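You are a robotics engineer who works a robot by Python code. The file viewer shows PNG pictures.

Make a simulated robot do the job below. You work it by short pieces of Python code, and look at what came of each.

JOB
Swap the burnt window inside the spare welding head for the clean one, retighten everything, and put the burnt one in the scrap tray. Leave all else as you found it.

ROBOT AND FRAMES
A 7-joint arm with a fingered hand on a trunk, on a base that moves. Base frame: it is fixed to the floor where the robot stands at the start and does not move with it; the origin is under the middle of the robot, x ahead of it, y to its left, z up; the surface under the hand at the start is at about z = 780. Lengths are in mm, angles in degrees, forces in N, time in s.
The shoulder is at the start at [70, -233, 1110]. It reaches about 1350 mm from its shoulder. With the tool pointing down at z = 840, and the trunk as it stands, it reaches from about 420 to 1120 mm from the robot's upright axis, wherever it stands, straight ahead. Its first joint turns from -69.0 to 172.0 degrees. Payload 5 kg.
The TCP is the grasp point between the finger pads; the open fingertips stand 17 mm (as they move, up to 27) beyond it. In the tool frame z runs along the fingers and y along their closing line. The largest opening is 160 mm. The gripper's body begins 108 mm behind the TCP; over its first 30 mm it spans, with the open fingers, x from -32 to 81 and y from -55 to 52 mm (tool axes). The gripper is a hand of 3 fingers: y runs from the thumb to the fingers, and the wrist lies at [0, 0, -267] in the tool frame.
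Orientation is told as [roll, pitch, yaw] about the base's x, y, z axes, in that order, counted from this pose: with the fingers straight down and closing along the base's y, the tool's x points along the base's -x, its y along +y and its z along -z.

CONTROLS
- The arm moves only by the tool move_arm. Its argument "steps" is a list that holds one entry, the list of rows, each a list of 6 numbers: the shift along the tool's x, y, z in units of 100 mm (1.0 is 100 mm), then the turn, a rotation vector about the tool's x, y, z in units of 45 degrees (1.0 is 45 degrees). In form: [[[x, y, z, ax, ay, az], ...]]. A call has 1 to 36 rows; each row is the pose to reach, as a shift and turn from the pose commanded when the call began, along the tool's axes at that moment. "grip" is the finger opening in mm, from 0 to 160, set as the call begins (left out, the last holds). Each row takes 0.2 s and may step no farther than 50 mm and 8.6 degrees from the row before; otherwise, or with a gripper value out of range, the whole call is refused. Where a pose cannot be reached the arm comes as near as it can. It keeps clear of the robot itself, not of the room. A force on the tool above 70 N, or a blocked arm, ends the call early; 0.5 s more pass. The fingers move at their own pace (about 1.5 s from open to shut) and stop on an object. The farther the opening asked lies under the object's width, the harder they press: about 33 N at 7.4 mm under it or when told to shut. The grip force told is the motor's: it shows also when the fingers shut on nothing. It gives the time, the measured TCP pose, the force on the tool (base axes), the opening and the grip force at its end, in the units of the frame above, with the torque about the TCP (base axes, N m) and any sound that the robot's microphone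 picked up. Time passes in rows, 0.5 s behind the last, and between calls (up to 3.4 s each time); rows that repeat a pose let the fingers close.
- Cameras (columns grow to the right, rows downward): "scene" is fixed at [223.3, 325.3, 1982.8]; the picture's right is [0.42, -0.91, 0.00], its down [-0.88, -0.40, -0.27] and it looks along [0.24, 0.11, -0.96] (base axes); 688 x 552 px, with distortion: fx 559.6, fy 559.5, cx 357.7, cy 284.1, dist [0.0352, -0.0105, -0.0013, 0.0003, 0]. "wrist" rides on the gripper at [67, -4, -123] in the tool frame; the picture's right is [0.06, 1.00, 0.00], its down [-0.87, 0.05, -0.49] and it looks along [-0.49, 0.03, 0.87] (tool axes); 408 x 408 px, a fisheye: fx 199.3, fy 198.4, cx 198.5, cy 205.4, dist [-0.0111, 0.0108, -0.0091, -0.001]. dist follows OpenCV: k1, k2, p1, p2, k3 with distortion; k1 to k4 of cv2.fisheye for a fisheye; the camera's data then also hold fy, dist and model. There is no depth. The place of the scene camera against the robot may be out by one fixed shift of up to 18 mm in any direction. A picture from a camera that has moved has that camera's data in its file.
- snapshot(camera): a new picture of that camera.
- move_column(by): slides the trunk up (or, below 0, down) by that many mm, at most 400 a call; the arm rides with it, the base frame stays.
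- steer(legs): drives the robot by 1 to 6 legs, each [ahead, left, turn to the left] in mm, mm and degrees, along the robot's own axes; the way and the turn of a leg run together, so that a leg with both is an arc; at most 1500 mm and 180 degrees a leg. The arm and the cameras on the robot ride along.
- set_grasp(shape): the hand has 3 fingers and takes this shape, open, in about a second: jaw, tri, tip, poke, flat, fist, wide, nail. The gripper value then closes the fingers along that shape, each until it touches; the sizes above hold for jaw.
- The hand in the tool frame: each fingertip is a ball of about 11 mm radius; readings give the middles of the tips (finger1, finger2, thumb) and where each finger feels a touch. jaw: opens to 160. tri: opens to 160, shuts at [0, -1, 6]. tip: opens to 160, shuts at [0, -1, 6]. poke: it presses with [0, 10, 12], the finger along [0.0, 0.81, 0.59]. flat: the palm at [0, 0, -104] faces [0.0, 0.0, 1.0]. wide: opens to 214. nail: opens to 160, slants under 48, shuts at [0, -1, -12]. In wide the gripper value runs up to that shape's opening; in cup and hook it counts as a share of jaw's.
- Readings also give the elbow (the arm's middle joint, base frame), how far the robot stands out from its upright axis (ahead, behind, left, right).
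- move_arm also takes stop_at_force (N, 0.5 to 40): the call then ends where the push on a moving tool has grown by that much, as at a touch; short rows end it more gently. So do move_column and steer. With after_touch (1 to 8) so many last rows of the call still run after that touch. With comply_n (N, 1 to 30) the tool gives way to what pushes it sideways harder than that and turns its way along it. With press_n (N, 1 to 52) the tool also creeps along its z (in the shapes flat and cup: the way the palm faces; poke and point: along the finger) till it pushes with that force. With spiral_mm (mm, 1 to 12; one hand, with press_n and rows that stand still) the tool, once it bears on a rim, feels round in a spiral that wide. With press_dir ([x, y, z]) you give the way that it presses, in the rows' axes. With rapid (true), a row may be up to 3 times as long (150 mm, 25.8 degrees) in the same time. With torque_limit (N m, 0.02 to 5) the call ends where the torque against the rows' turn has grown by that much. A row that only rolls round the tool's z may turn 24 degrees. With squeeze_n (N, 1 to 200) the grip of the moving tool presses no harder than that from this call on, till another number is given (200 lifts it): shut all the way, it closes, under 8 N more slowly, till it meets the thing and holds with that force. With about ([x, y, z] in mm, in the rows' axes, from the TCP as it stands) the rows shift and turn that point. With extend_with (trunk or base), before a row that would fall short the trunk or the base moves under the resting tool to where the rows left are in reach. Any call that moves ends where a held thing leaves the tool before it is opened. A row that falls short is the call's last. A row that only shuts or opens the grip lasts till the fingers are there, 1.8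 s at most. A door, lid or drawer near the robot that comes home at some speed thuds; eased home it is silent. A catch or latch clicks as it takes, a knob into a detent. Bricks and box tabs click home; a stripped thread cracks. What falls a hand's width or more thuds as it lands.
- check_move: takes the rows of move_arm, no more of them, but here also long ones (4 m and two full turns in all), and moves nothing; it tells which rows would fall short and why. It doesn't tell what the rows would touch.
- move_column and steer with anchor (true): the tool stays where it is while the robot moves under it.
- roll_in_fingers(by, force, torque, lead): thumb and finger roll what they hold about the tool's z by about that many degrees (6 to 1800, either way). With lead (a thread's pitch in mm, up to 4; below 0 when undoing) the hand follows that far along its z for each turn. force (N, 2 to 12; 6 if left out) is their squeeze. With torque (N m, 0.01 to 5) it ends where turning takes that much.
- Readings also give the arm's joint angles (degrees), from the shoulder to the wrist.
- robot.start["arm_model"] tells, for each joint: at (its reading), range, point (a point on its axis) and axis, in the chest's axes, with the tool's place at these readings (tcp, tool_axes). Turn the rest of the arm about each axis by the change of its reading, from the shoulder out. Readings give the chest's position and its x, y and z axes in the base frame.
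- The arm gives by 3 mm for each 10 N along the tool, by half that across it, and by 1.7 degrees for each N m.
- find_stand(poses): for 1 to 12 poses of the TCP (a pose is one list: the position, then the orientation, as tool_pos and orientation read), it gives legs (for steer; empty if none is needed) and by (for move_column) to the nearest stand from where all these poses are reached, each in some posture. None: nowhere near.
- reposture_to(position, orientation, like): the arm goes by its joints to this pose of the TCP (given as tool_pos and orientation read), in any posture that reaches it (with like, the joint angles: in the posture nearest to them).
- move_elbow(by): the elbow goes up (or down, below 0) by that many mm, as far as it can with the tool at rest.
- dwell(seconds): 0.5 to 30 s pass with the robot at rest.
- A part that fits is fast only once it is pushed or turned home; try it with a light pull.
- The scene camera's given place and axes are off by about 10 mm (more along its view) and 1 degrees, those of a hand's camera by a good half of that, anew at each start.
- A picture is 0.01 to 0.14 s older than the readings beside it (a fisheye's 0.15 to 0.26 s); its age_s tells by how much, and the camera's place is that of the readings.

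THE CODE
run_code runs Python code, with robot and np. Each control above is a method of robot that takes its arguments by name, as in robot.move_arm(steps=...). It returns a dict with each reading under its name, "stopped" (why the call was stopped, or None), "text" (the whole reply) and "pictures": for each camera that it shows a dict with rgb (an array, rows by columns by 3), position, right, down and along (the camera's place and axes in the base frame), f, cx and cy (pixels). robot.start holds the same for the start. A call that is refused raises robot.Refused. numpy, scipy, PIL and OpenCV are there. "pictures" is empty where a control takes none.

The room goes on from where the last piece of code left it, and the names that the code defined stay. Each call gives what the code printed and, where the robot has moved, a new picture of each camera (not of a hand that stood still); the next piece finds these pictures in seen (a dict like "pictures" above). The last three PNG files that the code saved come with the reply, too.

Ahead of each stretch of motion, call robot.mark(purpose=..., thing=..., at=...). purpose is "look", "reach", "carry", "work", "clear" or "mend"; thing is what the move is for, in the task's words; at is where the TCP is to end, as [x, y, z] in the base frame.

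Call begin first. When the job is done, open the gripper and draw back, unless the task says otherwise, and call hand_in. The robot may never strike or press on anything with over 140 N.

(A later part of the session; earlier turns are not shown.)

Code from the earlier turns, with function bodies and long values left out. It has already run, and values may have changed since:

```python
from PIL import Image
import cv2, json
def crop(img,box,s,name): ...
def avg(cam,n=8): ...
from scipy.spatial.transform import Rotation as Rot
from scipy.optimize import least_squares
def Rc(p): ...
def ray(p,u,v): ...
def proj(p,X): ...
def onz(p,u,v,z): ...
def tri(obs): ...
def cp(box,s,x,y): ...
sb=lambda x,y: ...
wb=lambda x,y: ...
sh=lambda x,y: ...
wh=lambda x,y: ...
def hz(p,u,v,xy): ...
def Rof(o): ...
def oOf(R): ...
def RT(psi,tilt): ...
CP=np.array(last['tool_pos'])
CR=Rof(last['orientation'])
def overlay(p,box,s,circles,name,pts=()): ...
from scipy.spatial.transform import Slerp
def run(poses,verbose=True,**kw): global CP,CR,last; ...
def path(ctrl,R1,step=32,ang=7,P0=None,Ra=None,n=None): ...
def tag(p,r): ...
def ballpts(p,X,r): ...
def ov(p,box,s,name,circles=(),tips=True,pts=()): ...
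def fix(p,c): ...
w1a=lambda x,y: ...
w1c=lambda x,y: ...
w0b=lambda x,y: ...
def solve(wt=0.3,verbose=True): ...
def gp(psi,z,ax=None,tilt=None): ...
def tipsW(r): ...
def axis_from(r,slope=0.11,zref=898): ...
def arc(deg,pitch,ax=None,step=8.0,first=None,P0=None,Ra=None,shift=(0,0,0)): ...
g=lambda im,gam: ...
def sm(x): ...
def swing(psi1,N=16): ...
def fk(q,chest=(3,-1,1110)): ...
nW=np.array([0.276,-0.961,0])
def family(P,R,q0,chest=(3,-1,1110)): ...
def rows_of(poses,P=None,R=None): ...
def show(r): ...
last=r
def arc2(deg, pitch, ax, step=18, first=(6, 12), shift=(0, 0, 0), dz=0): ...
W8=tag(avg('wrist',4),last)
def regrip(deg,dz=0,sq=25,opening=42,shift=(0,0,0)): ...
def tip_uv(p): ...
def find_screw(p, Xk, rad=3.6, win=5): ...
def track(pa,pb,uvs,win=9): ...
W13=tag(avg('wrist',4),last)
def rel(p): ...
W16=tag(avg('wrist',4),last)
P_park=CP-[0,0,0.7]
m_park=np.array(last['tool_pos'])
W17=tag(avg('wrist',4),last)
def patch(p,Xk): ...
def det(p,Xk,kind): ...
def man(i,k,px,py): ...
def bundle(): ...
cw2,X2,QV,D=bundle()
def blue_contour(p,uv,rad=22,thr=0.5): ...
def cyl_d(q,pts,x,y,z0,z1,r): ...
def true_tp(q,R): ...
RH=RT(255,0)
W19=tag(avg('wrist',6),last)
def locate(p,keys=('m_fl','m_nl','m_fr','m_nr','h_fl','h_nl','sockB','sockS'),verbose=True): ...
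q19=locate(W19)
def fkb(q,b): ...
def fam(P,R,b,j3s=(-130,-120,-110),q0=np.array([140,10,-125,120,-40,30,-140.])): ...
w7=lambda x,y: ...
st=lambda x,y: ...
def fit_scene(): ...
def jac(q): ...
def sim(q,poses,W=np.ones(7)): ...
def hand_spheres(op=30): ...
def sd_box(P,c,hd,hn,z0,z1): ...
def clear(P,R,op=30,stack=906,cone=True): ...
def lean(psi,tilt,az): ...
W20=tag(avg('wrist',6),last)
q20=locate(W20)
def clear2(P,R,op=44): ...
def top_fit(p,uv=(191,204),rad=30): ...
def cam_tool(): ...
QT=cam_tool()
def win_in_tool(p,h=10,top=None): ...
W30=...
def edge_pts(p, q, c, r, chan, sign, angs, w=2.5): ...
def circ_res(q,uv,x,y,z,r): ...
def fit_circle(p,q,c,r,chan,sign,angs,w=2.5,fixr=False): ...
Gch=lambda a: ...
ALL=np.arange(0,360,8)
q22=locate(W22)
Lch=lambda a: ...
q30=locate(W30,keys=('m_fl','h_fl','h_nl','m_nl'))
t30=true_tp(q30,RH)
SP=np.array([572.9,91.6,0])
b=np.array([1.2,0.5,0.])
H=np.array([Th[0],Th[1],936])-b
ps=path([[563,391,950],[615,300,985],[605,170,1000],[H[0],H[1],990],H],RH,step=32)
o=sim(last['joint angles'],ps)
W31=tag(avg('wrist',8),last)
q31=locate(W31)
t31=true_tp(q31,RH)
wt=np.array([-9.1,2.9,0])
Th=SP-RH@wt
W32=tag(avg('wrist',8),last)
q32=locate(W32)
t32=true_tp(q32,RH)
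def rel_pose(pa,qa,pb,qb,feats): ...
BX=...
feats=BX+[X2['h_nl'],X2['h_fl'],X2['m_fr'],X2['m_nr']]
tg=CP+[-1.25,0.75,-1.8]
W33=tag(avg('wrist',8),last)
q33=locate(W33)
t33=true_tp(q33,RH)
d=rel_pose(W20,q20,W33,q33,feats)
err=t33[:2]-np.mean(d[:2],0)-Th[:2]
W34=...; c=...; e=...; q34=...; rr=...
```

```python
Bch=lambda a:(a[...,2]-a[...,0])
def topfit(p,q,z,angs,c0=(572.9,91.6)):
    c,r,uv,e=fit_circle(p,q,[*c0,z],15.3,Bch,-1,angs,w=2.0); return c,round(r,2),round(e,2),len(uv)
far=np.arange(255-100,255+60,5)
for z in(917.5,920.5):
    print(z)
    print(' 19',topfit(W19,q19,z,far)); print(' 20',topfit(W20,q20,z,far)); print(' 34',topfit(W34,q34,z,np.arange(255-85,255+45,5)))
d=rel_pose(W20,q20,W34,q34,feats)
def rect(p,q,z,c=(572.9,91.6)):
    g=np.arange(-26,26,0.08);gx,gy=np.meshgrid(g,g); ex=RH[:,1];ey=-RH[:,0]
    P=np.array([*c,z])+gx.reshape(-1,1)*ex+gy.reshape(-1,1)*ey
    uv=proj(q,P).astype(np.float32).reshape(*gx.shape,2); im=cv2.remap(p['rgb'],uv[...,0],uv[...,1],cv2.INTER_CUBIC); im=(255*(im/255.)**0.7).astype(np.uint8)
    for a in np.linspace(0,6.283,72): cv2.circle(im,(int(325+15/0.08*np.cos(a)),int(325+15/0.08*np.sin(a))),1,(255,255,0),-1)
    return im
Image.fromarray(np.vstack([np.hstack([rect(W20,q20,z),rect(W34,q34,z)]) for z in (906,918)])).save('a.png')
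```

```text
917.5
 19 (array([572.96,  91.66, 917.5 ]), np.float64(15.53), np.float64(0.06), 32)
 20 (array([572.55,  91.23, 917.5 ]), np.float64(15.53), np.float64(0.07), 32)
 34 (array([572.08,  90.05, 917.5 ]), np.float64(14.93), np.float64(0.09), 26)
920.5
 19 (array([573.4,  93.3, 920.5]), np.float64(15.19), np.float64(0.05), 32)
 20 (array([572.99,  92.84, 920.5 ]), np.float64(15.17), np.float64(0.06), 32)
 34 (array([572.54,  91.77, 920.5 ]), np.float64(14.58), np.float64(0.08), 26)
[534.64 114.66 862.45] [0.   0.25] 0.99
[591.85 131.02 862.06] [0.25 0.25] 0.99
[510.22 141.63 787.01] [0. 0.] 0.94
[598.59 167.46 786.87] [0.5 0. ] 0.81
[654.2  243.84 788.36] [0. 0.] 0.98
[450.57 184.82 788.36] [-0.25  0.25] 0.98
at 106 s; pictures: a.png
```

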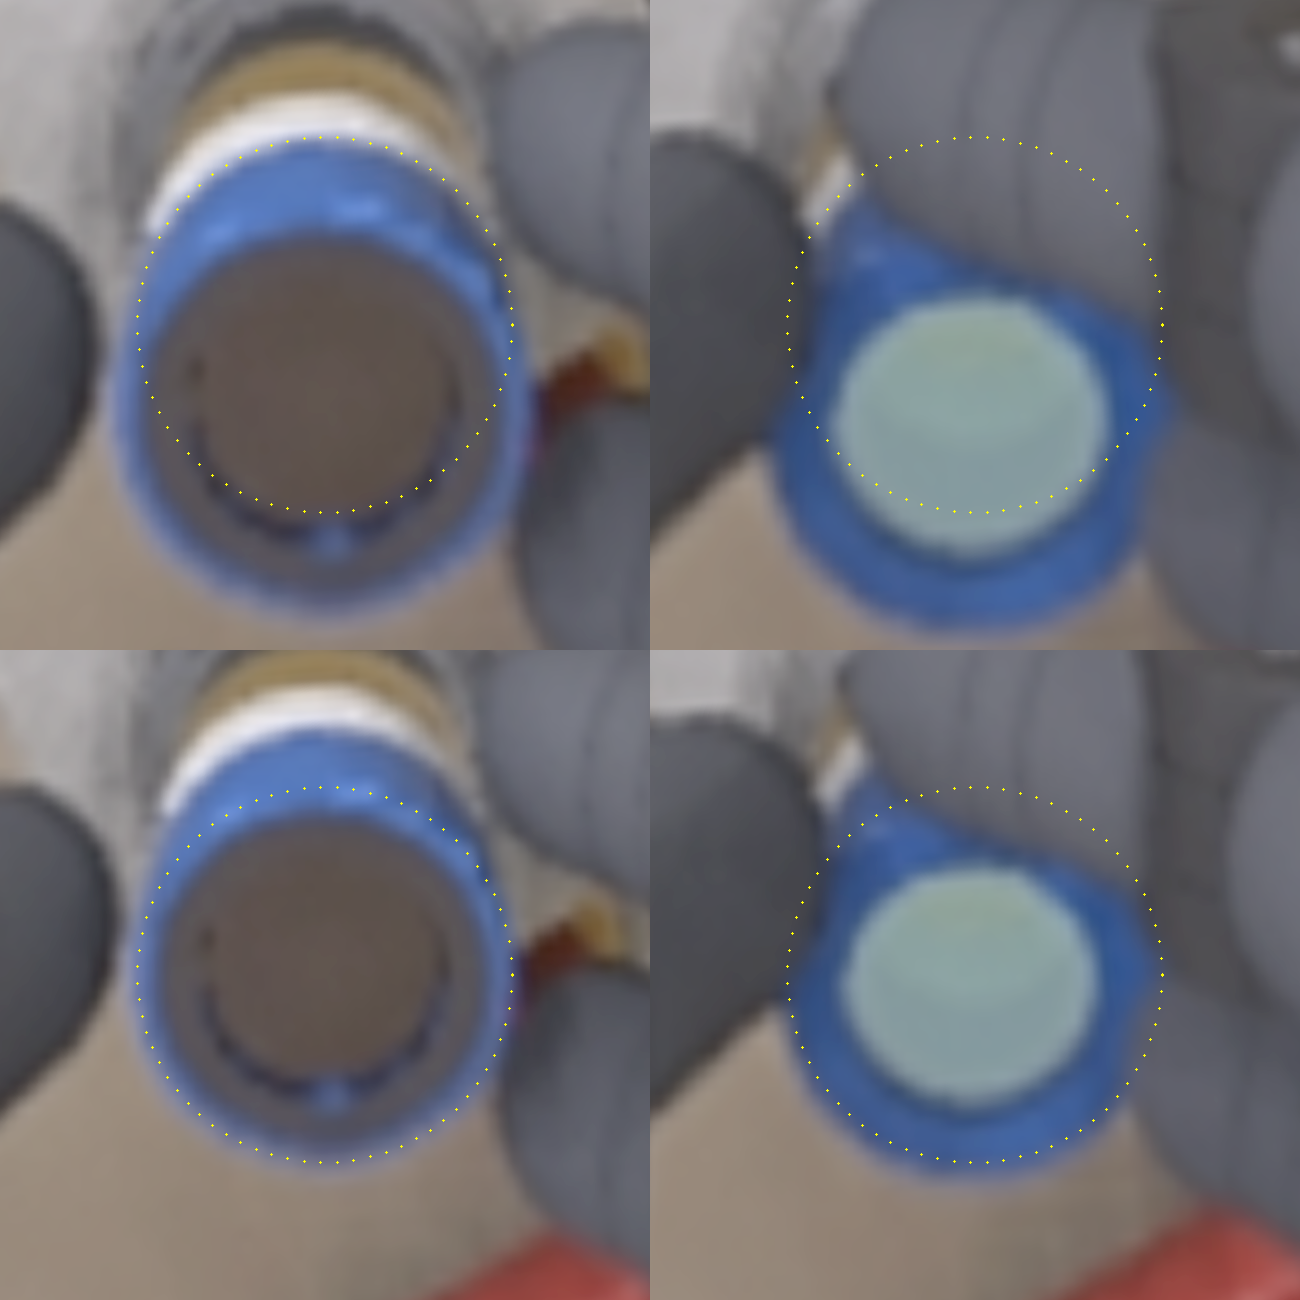

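```python
robot.mark(purpose='clear',thing='clean window',at=CP.tolist())
r=run([(CP,CR)]*2,grip=48)
W35=tag(avg('wrist',8),last); q35=locate(W35); print(true_tp(q35,RH))
d=rel_pose(W20,q20,W35,q35,feats)
print(' 35',topfit(W35,q35,917.5,far))
c=blue_contour(q35,proj(q35,[573,91,912])[0],rad=32)
s=least_squares(lambda x:cyl_d(q35,c,x[0],x[1],x[2],x[2]+10,15.3),[573,91,906],loss='soft_l1',f_scale=0.3); print(s.x,np.abs(s.fun).mean())
Image.fromarray(np.vstack([np.hstack([rect(W19,q19,z),rect(W35,q35,z)]) for z in (900,918)])).save('a.png')
```

```text
{'stopped': None, 't': 108.0, 'tool_pos': [572.1, 100.0, 926.2], 'orientation': [0.0, 0.1, -105.0], 'force': [0.2, -0.2, 0.0], 'torque': [0.0, -0.02, 0.0], 'opening': 48.9, 'grasp_force': 0.0, 'fingertips': [[14.5, 34.6, 5.7], [-14.1, 35.0, 5.8], [-0.5, -36.8, 3.9]], 'joint angles': [131.9, 9.3, -114.6, 118.4, -55.4, 28.5, -146.2]} elbow [496.2, -288.9, 1472.8] 415
{'mean force': [0.02, -0.1, 0.24], "joints allow a turn about the tool's z of": [320.0, -30.0], 'stops so far': 1}
locate ['m_fr', 'm_nr', 'h_fl', 'h_nl'] [0.05, 0.11, 0.19, 0.24] [0.47, 0.03, 1.0, -0.03, 0.09, -0.04]
[572.49 101.4  925.91]
[534.64 114.66 862.45] [0.25 0.25] 0.99
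[591.85 131.02 862.06] [0.25 0.25] 0.99
[510.22 141.63 787.01] [-0.25  0.25] 0.92
[598.59 167.46 786.87] [0.25 0.  ] 0.86
[654.2  243.84 788.36] [0. 0.] 0.98
[450.57 184.82 788.36] [-0.25 -0.25] 0.98
 35 (array([572.02,  90.01, 917.5 ]), np.float64(15.17), np.float64(0.06), 32)
[572.49  91.25 909.73] 0.276455170467135
at 108 s; pictures: scene, wrist, a.png
```

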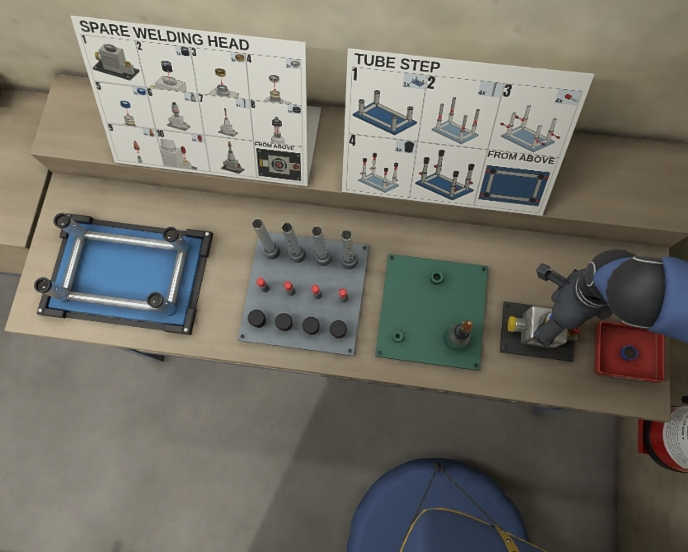

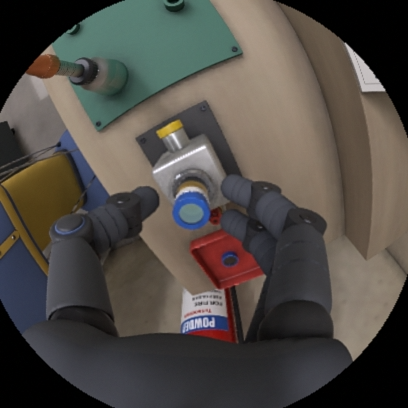

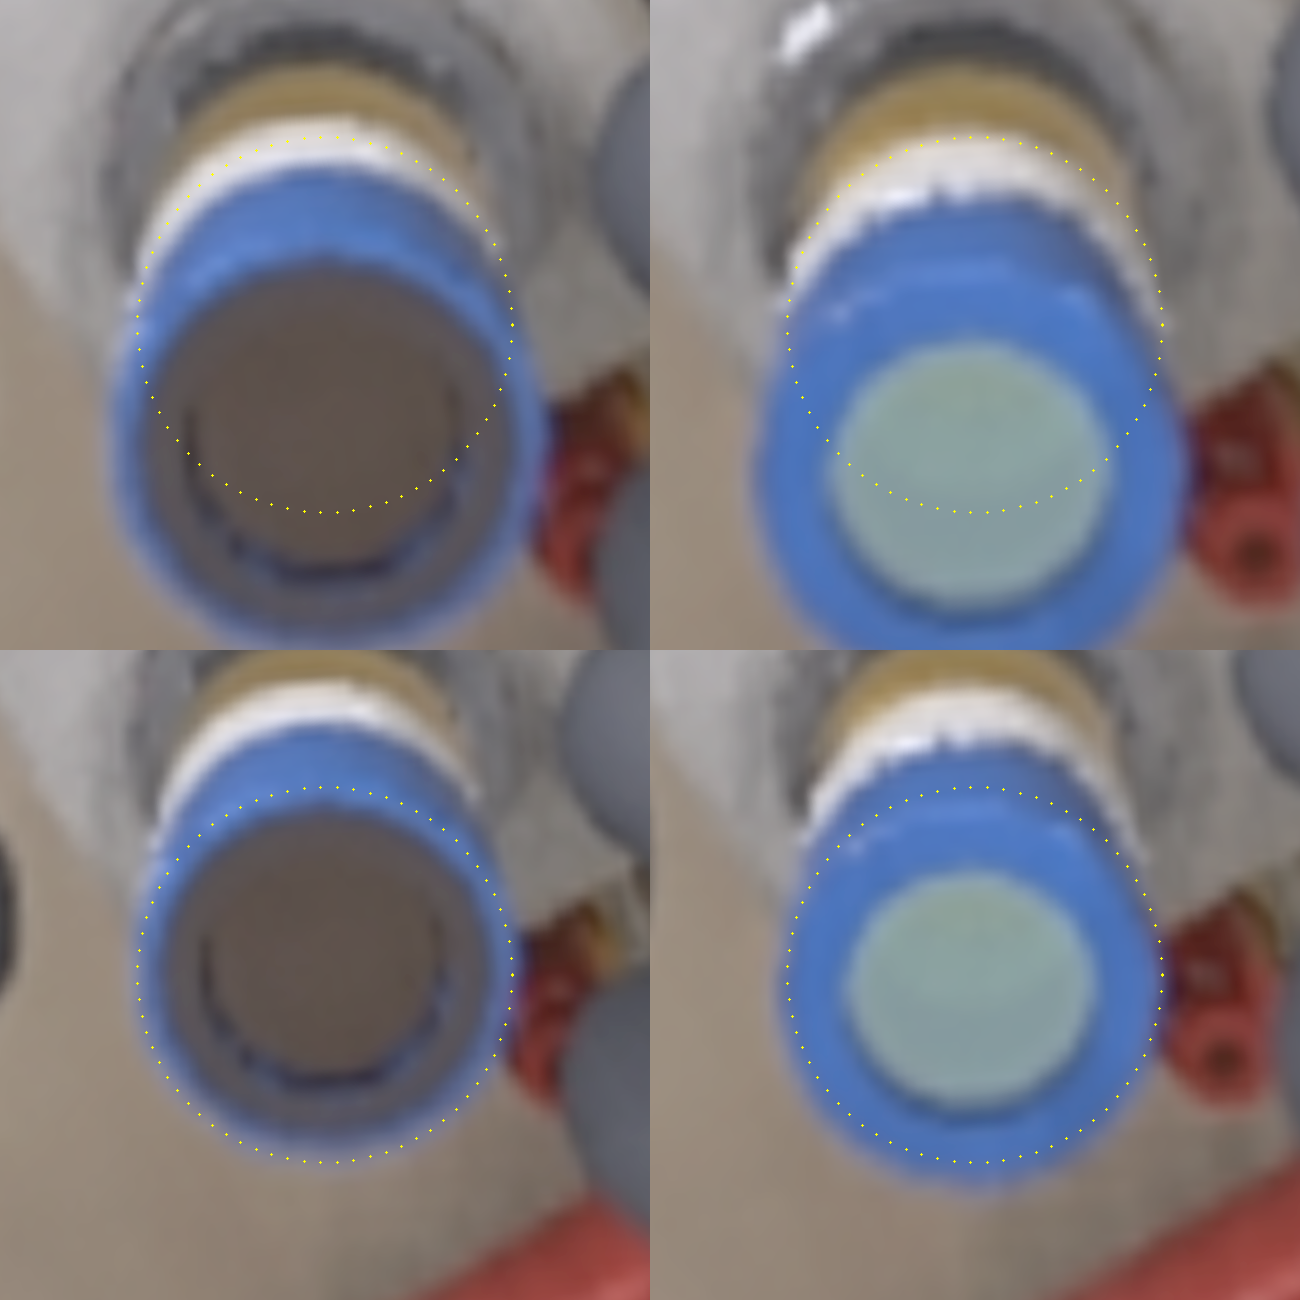

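```python
P,R=gp(255,924,ax=(575,102),tilt=36)
ps=path([P],R,step=10,ang=8)
o=sim(last['joint angles'],ps); print(o[-1],[round(fk(q)[2]@nW) for q in o],[clear(p,R_,48,stack=866) for p,R_ in ps][-1])
robot.mark(purpose='look',thing='seat of the clean window',at=P.tolist())
r=run(ps)
W36=tag(avg('wrist',8),last); crop(W36['rgb'],(145,135,245,245),10,'a.png')
```

```text
[ 136.58  -19.78 -128.52   97.15  -74.55   56.29 -167.27] [388, 343, 289, 230, 176, 137] {'table': np.float64(119.77871271842537), 'traywall': np.float64(157.4896266960278), 'head': np.float64(34.78509945405493), 'cone': np.float64(62.74237925564786)}
{'stopped': None, 't': 111.0, 'tool_pos': [578.2, 105.4, 928.2], 'orientation': [0.0, -35.9, -104.9], 'force': [0.3, 0.6, -0.3], 'torque': [-0.02, 0.02, 0.0], 'opening': 48.8, 'grasp_force': 0.0, 'fingertips': [[15.2, 35.2, 6.8], [-14.1, 35.0, 5.8], [-0.5, -36.8, 3.9]], 'joint angles': [133.3, -17.4, -124.5, 96.7, -81.5, 53.1, -168.9]} elbow [468.2, -33.0, 1456.8] 161
{"joints allow a turn about the tool's z of": [340.0, 0.0], 'stops so far': 1}
at 111 s; pictures: scene, wrist, a.png
```

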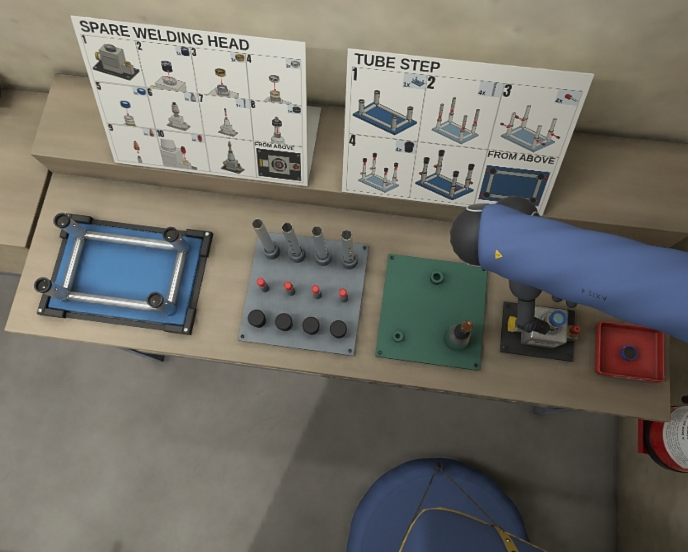

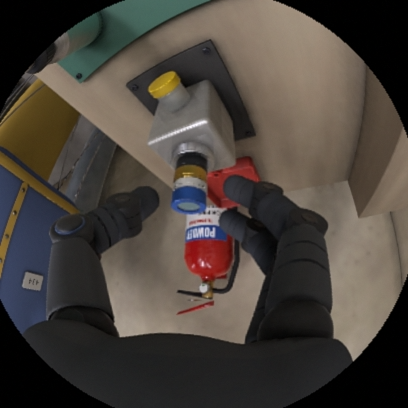

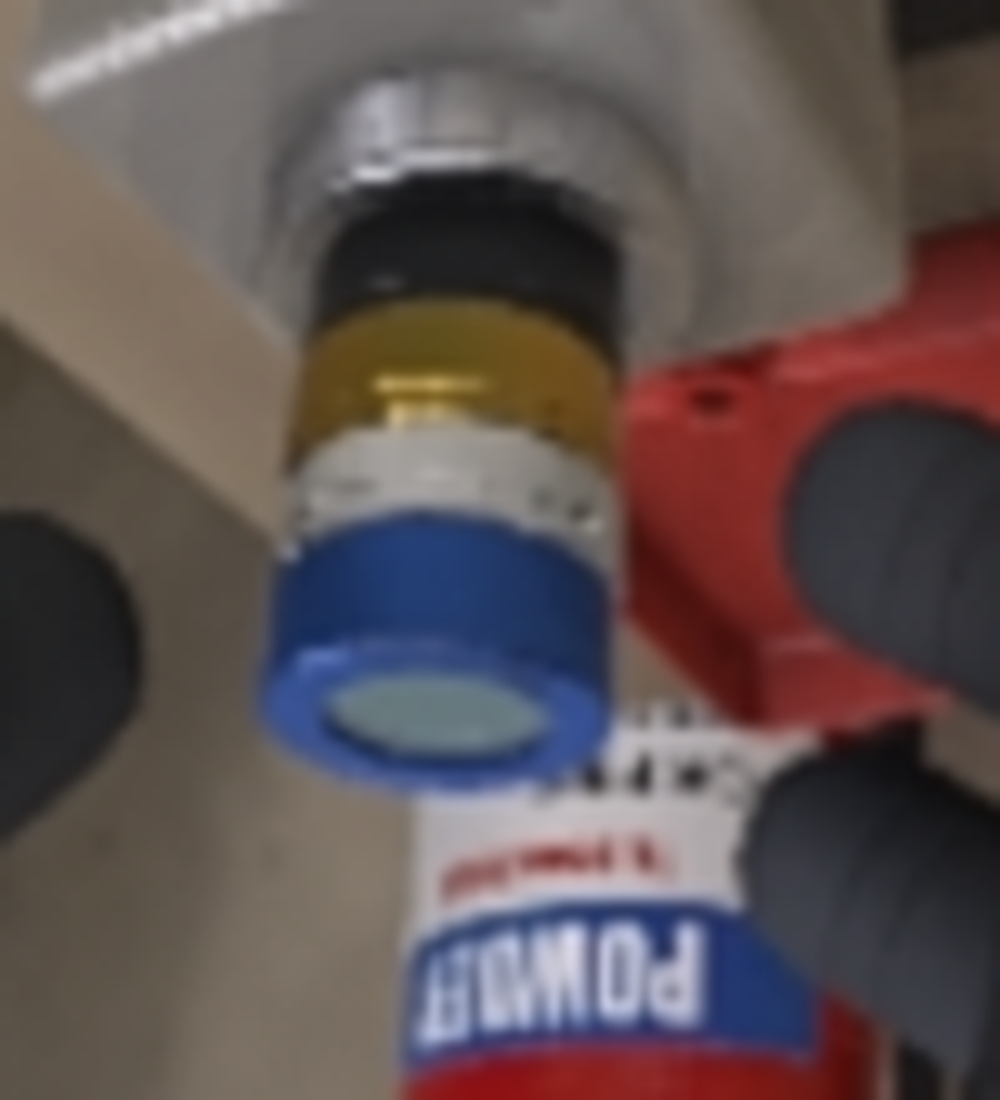

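```python
q36=locate(W36,keys=('m_nr','h_fl','h_nl','m_fr'))
w36=lambda x,y:cp((145,135),10,x,y)
c,rr,uv36,e=fit_circle(W36,q36,onz(q36,*w36(435,715),918),9.3,Gch,-1,ALL); print(c,rr,e)
c,rr,uv35,e=fit_circle(W35,q35,[572,90,917],9.3,Gch,-1,ALL); print(c,rr,e)
s=least_squares(lambda x:np.r_[circ_res(q36,uv36,*x)*0.5,circ_res(q35,uv35,*x)],[572,90,917,9.3],loss='soft_l1',f_scale=0.3); print('glass',s.x)
cc=s.x[:2]; cam=q36['position']; dirc=(cam[:2]-cc)/np.linalg.norm(cam[:2]-cc)
for nm,(x,y),r_ in [('box/collar',(490,62),20),('collar top',(470,150),20),('black/brass',(460,298),15),('brass/white',(450,422),15),('white/blue',(442,512),15),('blue top',(435,642),15)]:
    ax_=cc if 'blue' in nm else np.array([572.9,91.2]); print(nm,hz(q36,*w36(x,y),ax_+r_*dirc)[0])
for nm,p in(('16',W16),('17',W17)):
    print(nm,true_tp(QV[int(nm)],RH))
print('park',P_park,m_park,CP,true_tp(q36,Rof(last['orientation'])))
crop(W17['rgb'],(80,60,320,340),4,'a.png')
```

```text
locate ['m_nr', 'h_nl'] [0.11, 0.08] [-0.42, -0.37, -0.99, 0.06, -0.04, -0.01]
[571.41  87.91 918.  ] 8.41520610551122 0.42193754831064945
[572.11  90.32 917.  ] 9.455409561532539 0.19188375447477296
glass [572.55  91.95 919.87   9.09]
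box/collar [577.91 110.57 863.39]
collar top [576.89 110.88 874.45]
black/brass [575.72 106.01 887.17]
brass/white [575.77 106.   900.09]
white/blue [575.91 106.6  909.19]
blue top [576.17 106.52 920.89]
16 [485.59 243.35 869.67]
17 [486.46 242.81 868.67]
park [486.4 241.9 868.1] [486.4 241.9 868.8] [575.84 105.12 928.45] [577.26 106.8  928.05]
at 111 s; pictures: a.png
```

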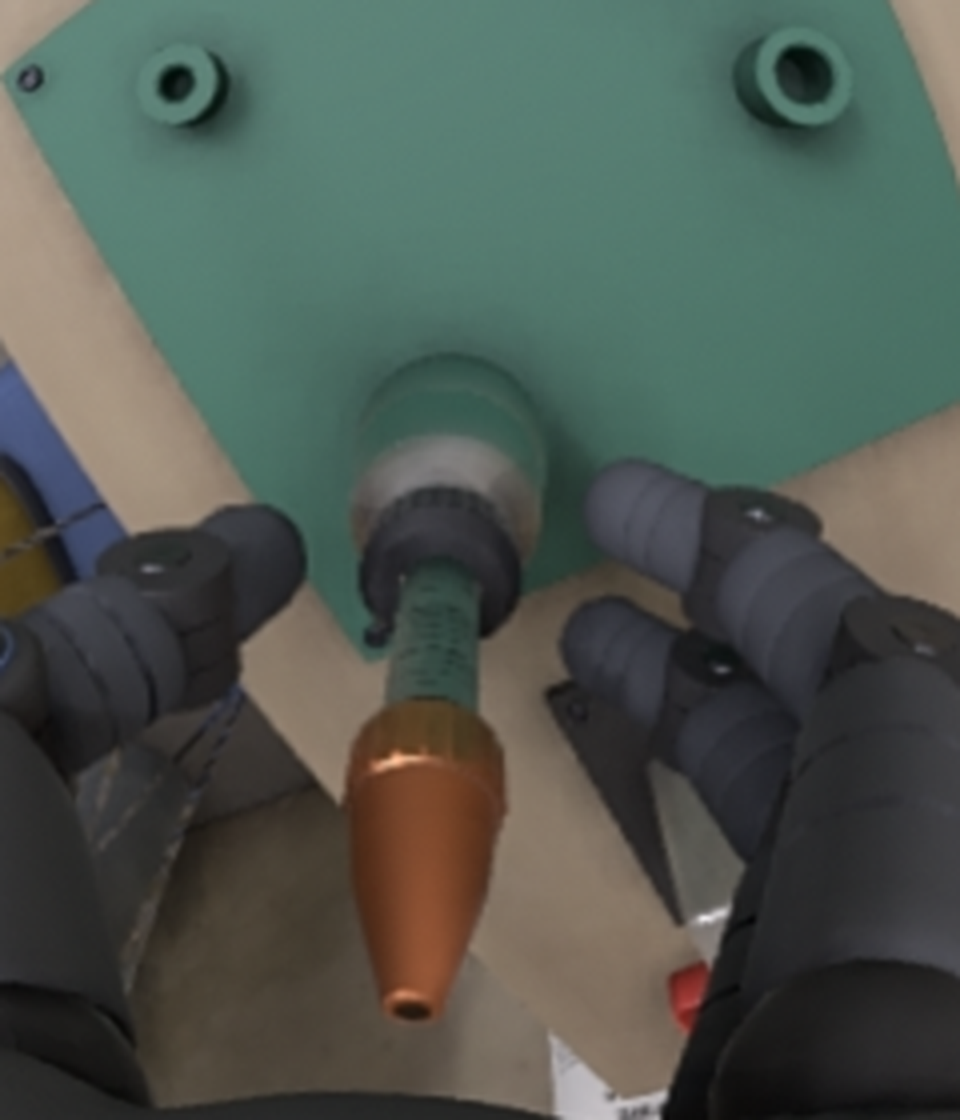

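```python
tgtT=np.array([484.3,245.1,866.2]); b=np.array([0.3,1.2,0.3])
G=tgtT-b
ps=path([[585,125,1000],[520,200,1040],[G[0],G[1],1050],[G[0],G[1],960],G+[0,0,12]],RH,step=28)
sl=Slerp([0,1],Rot.from_matrix([CR,RH])); N=len(ps)
ps=[(p,sl(sm(((i+1)/N)/0.55)).as_matrix()) for i,(p,_) in enumerate(ps)]
o=sim(last['joint angles'],ps)
def cone_clear(P,R,op):
    S=hand_spheres(op);C=P+S[:,:3]@R.T;d=np.hypot(C[:,0]-486,C[:,1]-243); dz=np.maximum(C[:,2]-956,0)
    return round((np.hypot(np.maximum(d-11,0),dz)-S[:,3]).min())
for (p,R),q in zip(ps,o): print(p,q,round(fk(q)[2]@nW),round(clear(p,R,50,stack=921)['head']),cone_clear(p,R,52))
print(robot.check_move(steps=[rows_of(ps)])['text'])
```

```text
[576.52 110.35 943.25] [ 134.16  -16.72 -123.84   96.19  -81.3    53.44 -169.54] 167 14 77
[574.05 119.59 960.79] [ 134.99  -13.52 -120.67   97.71  -79.55   52.16 -166.75] 195 26 79
[567.34 133.18 979.02] [ 135.33   -9.21 -116.25  100.2   -76.79   49.78 -162.09] 234 44 78
[556.51 150.48 995.74] [ 135.09   -4.81 -111.39  103.25  -73.51   46.62 -156.5 ] 275 64 71
[ 542.75  169.93 1008.76] [ 134.36   -1.14 -106.82  106.39  -70.16   43.02 -150.86] 310 82 63
[ 527.9   189.52 1015.99] [ 133.37    1.24 -103.14  109.17  -67.22   39.42 -145.87] 334 98 53
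[ 513.9   207.27 1015.82] [ 132.4     1.99 -100.76  111.08  -65.16   36.51 -142.09] 342 111 45
[ 502.24  221.7  1007.52] [ 131.66    0.96  -99.83  111.63  -64.34   35.1  -139.82] 333 118 36
[493.71 232.12 991.49] [ 130.64   -0.4   -99.75  111.99  -63.76   33.66 -138.14] 322 119 23
[488.32 238.67 969.41] [ 129.23   -1.57 -100.23  112.54  -63.04   31.65 -136.76] 313 114 12
[485.48 242.1  943.99] [ 127.59   -2.54 -101.15  113.15  -62.27   29.32 -135.71] 307 107 13
[484.33 243.5  918.4 ] [ 125.93   -3.36 -102.31  113.66  -61.52   26.99 -135.  ] 302 102 12
[484.03 243.87 895.62] [ 124.44   -4.04 -103.48  114.02  -60.88   24.92 -134.56] 298 92 11
[484.  243.9 877.9] [ 123.27   -4.55 -104.44  114.23  -60.38   23.32 -134.3 ] 295 86 11
every row is in reach
fingertips at the last pose, as now bent (base frame): [[522.0, 249.0, 872.0], [514.0, 220.0, 872.0], [449.0, 253.0, 874.0]]
at 111 s; pictures: scene, wrist
```

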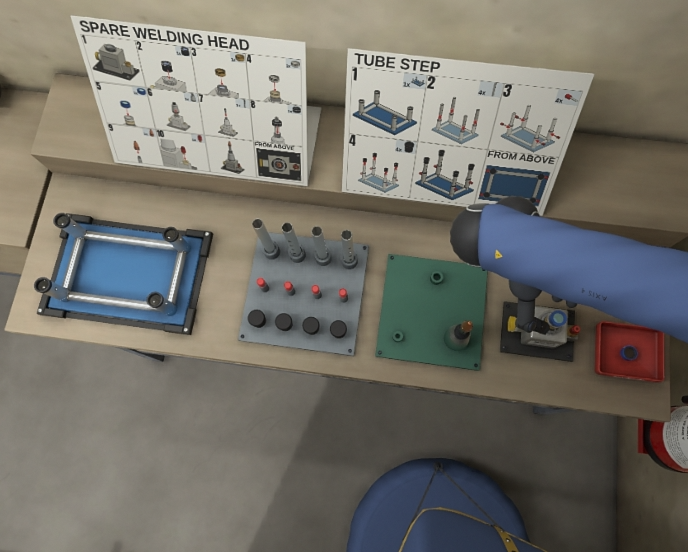

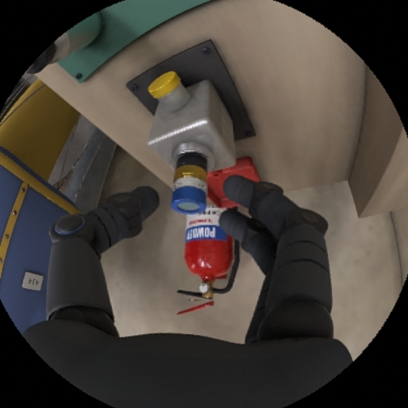

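```python
robot.mark(purpose='reach',thing='cone with tube and nozzle',at=G.tolist())
r=run(ps,grip=56)
for j3 in(-104,-115,-122,-126,-130):
    def f(x):
        q=np.r_[x[:2],j3,x[2:]];p,Rr,_=fk(q);return np.r_[p-CP,Rot.from_matrix(Rr.T@RH).as_rotvec()*300]
    s=least_squares(f,np.delete(last['joint angles'],2));q=np.r_[s.x[:2],j3,s.x[2:]]
    o=sim(q,path([[487,243,1030],[530,165,1030],[571,92,1025]],RH)+[(np.array([571,92,955.]),RH)]); o2=sim(o[-1],[gp(a,945,tilt=0) for a in range(255,-1,-15)])
    print(q,fk(q)[2],'at head',o[-1][2],round(fk(o[-1])[2]@nW),'after stroke',round(fk(o2[-1])[2]@nW))
```

```text
{'stopped': None, 't': 114.9, 'tool_pos': [485.3, 244.1, 876.8], 'orientation': [-0.1, -0.2, -105.0], 'force': [0.7, 0.0, 0.9], 'torque': [-0.02, -0.01, -0.02], 'opening': 56.2, 'grasp_force': 0.1, 'fingertips': [[14.5, 38.2, 5.7], [-15.0, 38.5, 6.3], [0.5, -38.5, 3.8]], 'joint angles': [127.1, -5.7, -107.3, 114.7, -55.4, 25.1, -132.7]} elbow [518.1, -139.7, 1437.7] 277
{"joints allow a turn about the tool's z of": [310.0, -40.0], 'stops so far': 1}
[ 122.79   -4.44 -104.    114.17  -61.09   23.12 -134.47] [ 541.43 -153.18 1405.01] at head -107.69964881217797 450 after stroke 485
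[ 134.83   -8.31 -115.    115.35  -42.5    27.56 -129.49] [ 469.91 -118.06 1487.94] at head -122.66736246610152 384 after stroke 467
[ 142.53  -12.17 -122.    115.92  -29.38   29.65 -125.53] [ 413.83  -83.37 1529.03] at head -131.94950133424953 323 after stroke 445
[ 146.92  -14.93 -126.    116.17  -21.36   30.53 -122.99] [ 378.51  -58.9  1546.84] at head -137.16131451587452 282 after stroke 428
[ 151.32  -18.12 -130.    116.35  -12.92   31.15 -120.27] [ 341.17  -30.93 1559.52] at head -142.31855009344895 236 after stroke 406
at 115 s; pictures: scene, wrist
```

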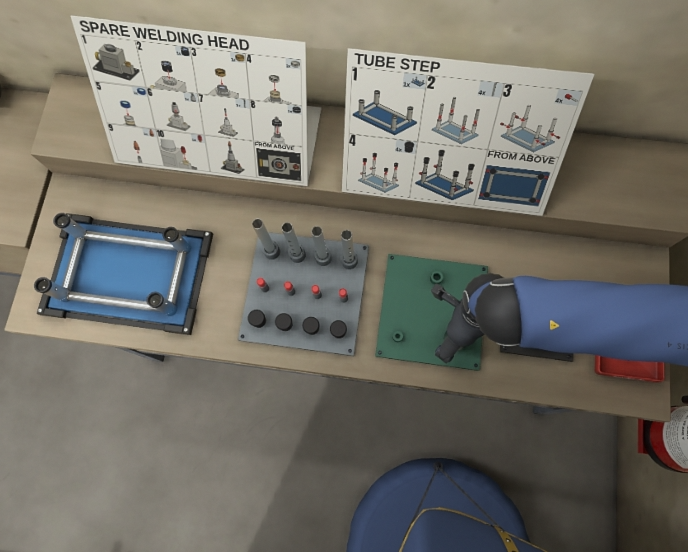

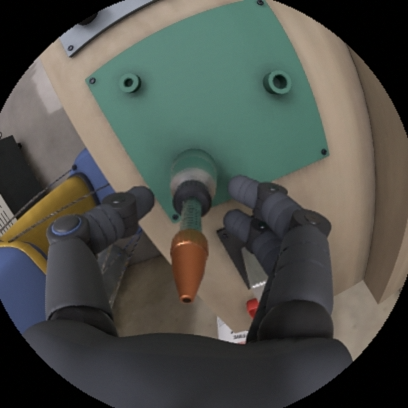

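```python
r=robot.move_elbow(by=95); last=r; show(r)
W37=tag(avg('wrist',8),last); q37=locate(W37,keys=('m_fl','m_nl','m_fr','sockB','sockS')); t37=true_tp(q37,RH); print(t37)
q17=locate(W17,keys=('m_fl','m_nl','m_fr','sockB','sockS')); print(true_tp(q17,RH))
tg=CP+tgtT-t37; print(tg-CP)
r=run(path([tg],RH,step=4)+[(tg,RH)],grip=40)
W38=tag(avg('wrist',8),last); q38=locate(W38,keys=('m_fl','m_nl','m_fr','sockB','sockS')); t38=true_tp(q38,RH); print(t38)
def side(ps_,box=(150,160,235,330),s=6):
    ims=[]
    for p in ps_:
        im=np.array(Image.fromarray(p['rgb']).crop(box).resize(((box[2]-box[0])*s,(box[3]-box[1])*s),Image.BICUBIC)); im=(255*(im/255.)**0.65).astype(np.uint8)
        for v in range(box[1],box[3],10):
            for u in range(box[0],box[2],10): cv2.circle(im,(int((u-box[0]+.5)*s),int((v-box[1]+.5)*s)),1,(0,255,255),-1)
        ims.append(im)
    Image.fromarray(np.hstack(ims)).save('a.png')
side([W8,W13,W38])
```

```text
{'stopped': None, 't': 116.5, 'tool_pos': [486.2, 245.0, 876.7], 'orientation': [-0.1, -0.2, -105.0], 'force': [0.1, -0.3, 0.1], 'torque': [0.0, 0.01, 0.0], 'opening': 56.2, 'grasp_force': 0.0, 'fingertips': [[14.5, 38.2, 5.7], [-15.0, 38.5, 6.3], [0.5, -38.5, 3.8]], 'joint angles': [143.2, -12.6, -122.0, 116.0, -28.9, 30.0, -125.1]} elbow [408.6, -81.7, 1530.9] 191
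{'stops so far': 1}
locate ['m_nl', 'm_fr', 'sockB', 'sockS'] [0.19, 0.09, 0.41, 0.09] [-0.72, -0.65, 0.55, 0.01, -0.09, 0.03]
[484.77 245.69 876.85]
locate ['m_nl', 'm_fr', 'sockB', 'sockS'] [0.2, 0.15, 0.32, 0.11] [-0.69, 1.04, -0.11, -0.03, -0.04, -0.04]
[486.29 242.74 868.86]
[ -0.47  -0.59 -10.65]
{'stopped': None, 't': 118.0, 'tool_pos': [482.5, 244.4, 866.4], 'orientation': [-0.1, -0.2, -105.0], 'force': [-0.7, -1.0, 0.0], 'torque': [0.04, -0.02, -0.04], 'opening': 40.0, 'grasp_force': 0.0, 'fingertips': [[15.2, 31.1, 5.8], [-15.0, 29.5, 5.9], [-0.8, -32.0, 5.1]], 'joint angles': [140.5, -11.8, -120.4, 116.2, -32.5, 28.5, -126.0]} elbow [427.7, -87.3, 1515.1] 202
{"joints allow a turn about the tool's z of": [310.0, -30.0], 'stops so far': 1}
locate ['m_fr', 'sockB', 'sockS'] [0.15, 0.17, 0.04] [0.78, 0.5, -0.14, -0.02, 0.05, 0.03]
[483.83 245.56 866.39]
at 118 s; pictures: scene, wrist, a.png
```

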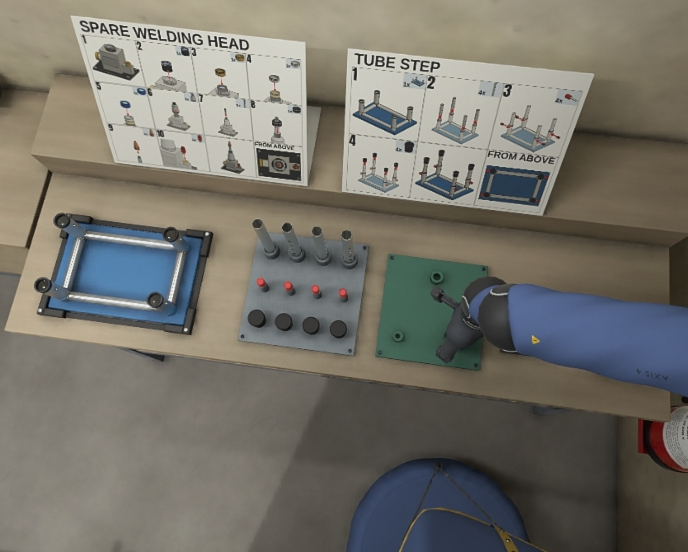

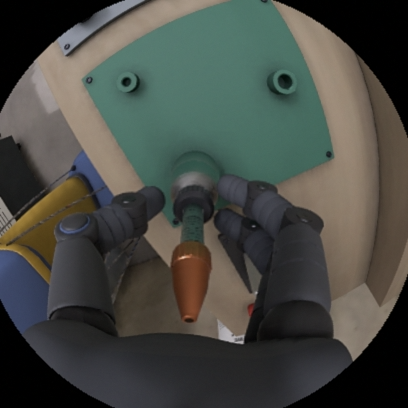

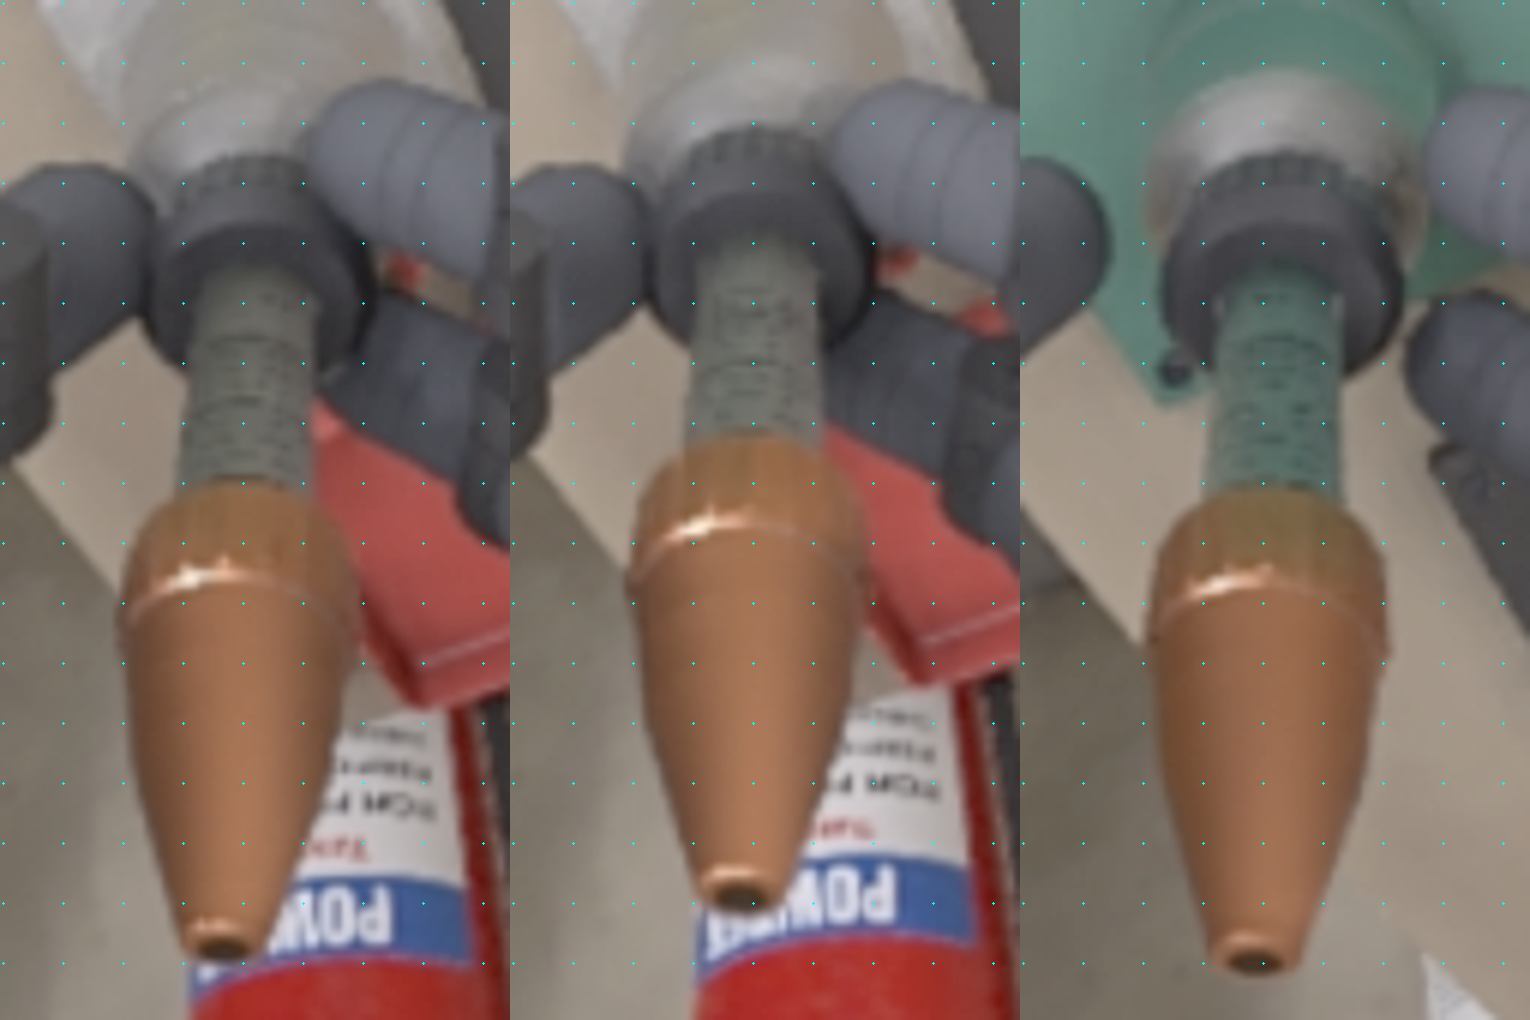

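```python
tg=CP-0.9*RH[:,0]+0.6*RH[:,1]
run([(tg,RH)],verbose=False)
r=run([(CP,CR)]*3,grip=0,squeeze_n=25)
W39=tag(avg('wrist',8),last); side([W8,W38,W39],box=(150,145,235,330),s=6)
print(CR.T@(np.r_[axis_from(r,0)[:2],0]-np.array(r['tool_pos'])*[1,1,0]))
```

```text
{'stopped': None, 't': 120.0, 'tool_pos': [485.5, 243.6, 865.7], 'orientation': [0.1, -0.3, -105.0], 'force': [0.0, -0.4, -0.2], 'torque': [-0.02, -0.13, 0.0], 'opening': 21.5, 'grasp_force': 25.2, 'fingertips': [[15.3, 21.0, 4.7], [-15.5, 20.6, 5.9], [-0.5, -18.9, 3.7]], 'joint angles': [140.6, -11.8, -120.4, 116.3, -32.5, 28.4, -126.0]} elbow [430.2, -85.9, 1518.4] 201
{'mean force': [0.41, -0.13, 0.1], 'touch': [[8.6, 16.3, 9.9], [-9.8, 16.0, 10.3], [-0.1, -12.4, 4.0]], "joints allow a turn about the tool's z of": [310.0, -30.0], 'stops so far': 1}
[0.09 3.94 0.  ]
at 120 s; pictures: scene, wrist, a.png
```

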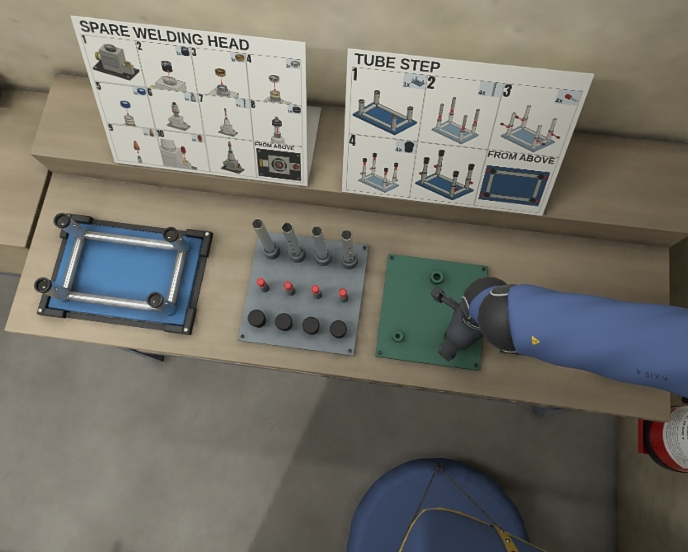

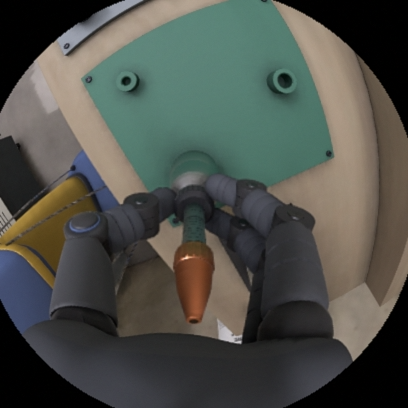

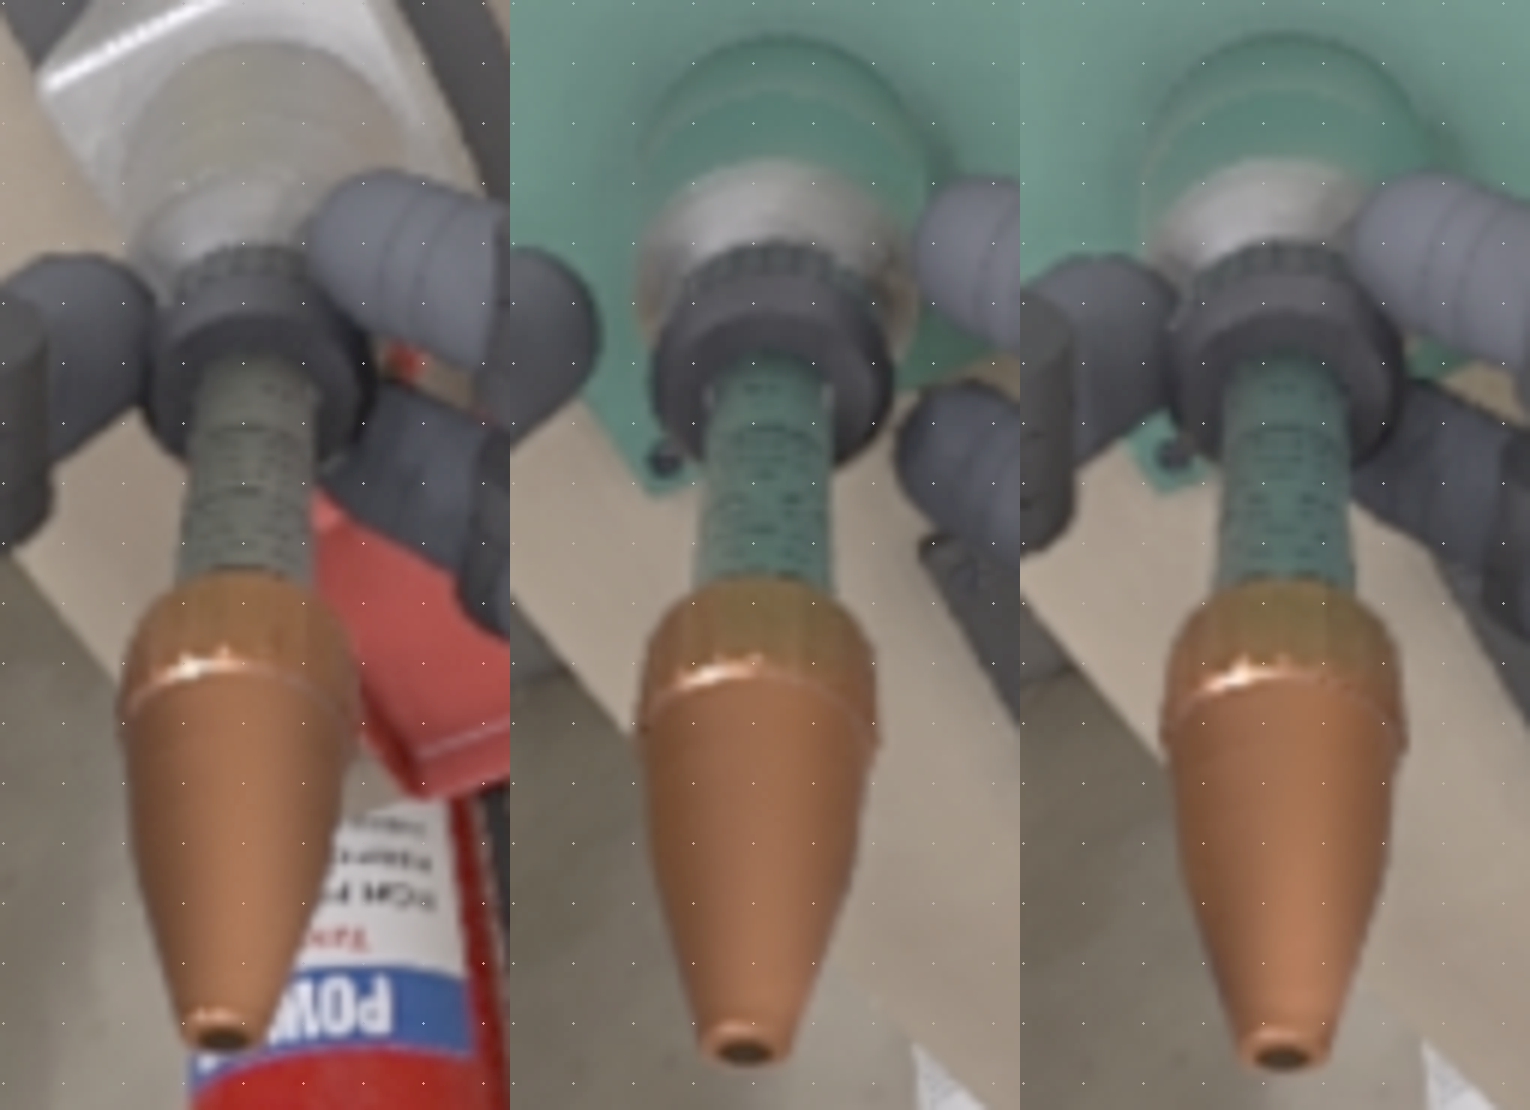

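```python
ps=path([[CP[0],CP[1],950],[CP[0],CP[1],1030],[530,165,1035],[568.5,93,1018]],RH,step=26)
for p,_ in ps: print(p,round(np.linalg.norm(p[:2]-[573,91])),round(p[2]-78.5))
robot.mark(purpose='carry',thing='cone with tube and nozzle',at=[569,93,952])
r=run(ps+[ps[-1]]*2)
W40=tag(avg('wrist',8),last); side([W8,W39,W40],box=(150,140,235,330),s=6)
q40=locate(W40); t40=true_tp(q40,RH); print(t40)
```

```text
[483.9  242.25 882.71] 176 804
[484.1  241.91 902.71] 175 824
[484.9  240.57 925.63] 174 847
[486.87 237.22 949.51] 170 871
[490.67 230.79 972.27] 162 894
[496.75 220.41 992.03] 150 914
[ 505.23  205.82 1007.42] 133 929
[ 515.82  187.49 1017.82] 112 939
[ 527.74  166.61 1023.36] 88 945
[ 540.    144.91 1024.86] 63 946
[ 551.47  124.3  1023.58] 40 945
[ 561.2   106.54 1020.88] 20 942
[ 568.5   93.  1018. ] 5 940
{'stopped': None, 't': 123.1, 'tool_pos': [569.9, 92.1, 1018.1], 'orientation': [-0.2, 0.0, -104.8], 'force': [0.4, 0.5, -2.3], 'torque': [0.0, 0.0, -0.01], 'opening': 20.8, 'grasp_force': 25.1, 'fingertips': [[15.3, 21.0, 4.7], [-15.5, 20.6, 5.9], [-0.5, -18.9, 3.7]], 'joint angles': [149.3, 6.6, -125.2, 117.3, -39.2, 41.3, -144.0]} elbow [375.0, -271.9, 1581.6] 365
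{'mean force': [-0.34, -0.73, -2.99], 'touch': [[9.9, 15.6, 6.0], [-10.3, 14.9, 6.2], [-1.2, -12.9, 4.4]], "joints allow a turn about the tool's z of": [320.0, -30.0], 'stops so far': 1}
locate ['m_nl', 'm_fr', 'm_nr', 'h_fl', 'h_nl', 'sockB', 'sockS'] [0.14, 0.08, 0.13, 0.2, 0.26, 0.06, 0.04] [0.01, -0.87, 0.21, 0.04, 0.04, -0.03]
[ 570.27   92.87 1018.64]
at 123 s; pictures: scene, wrist, a.png
```

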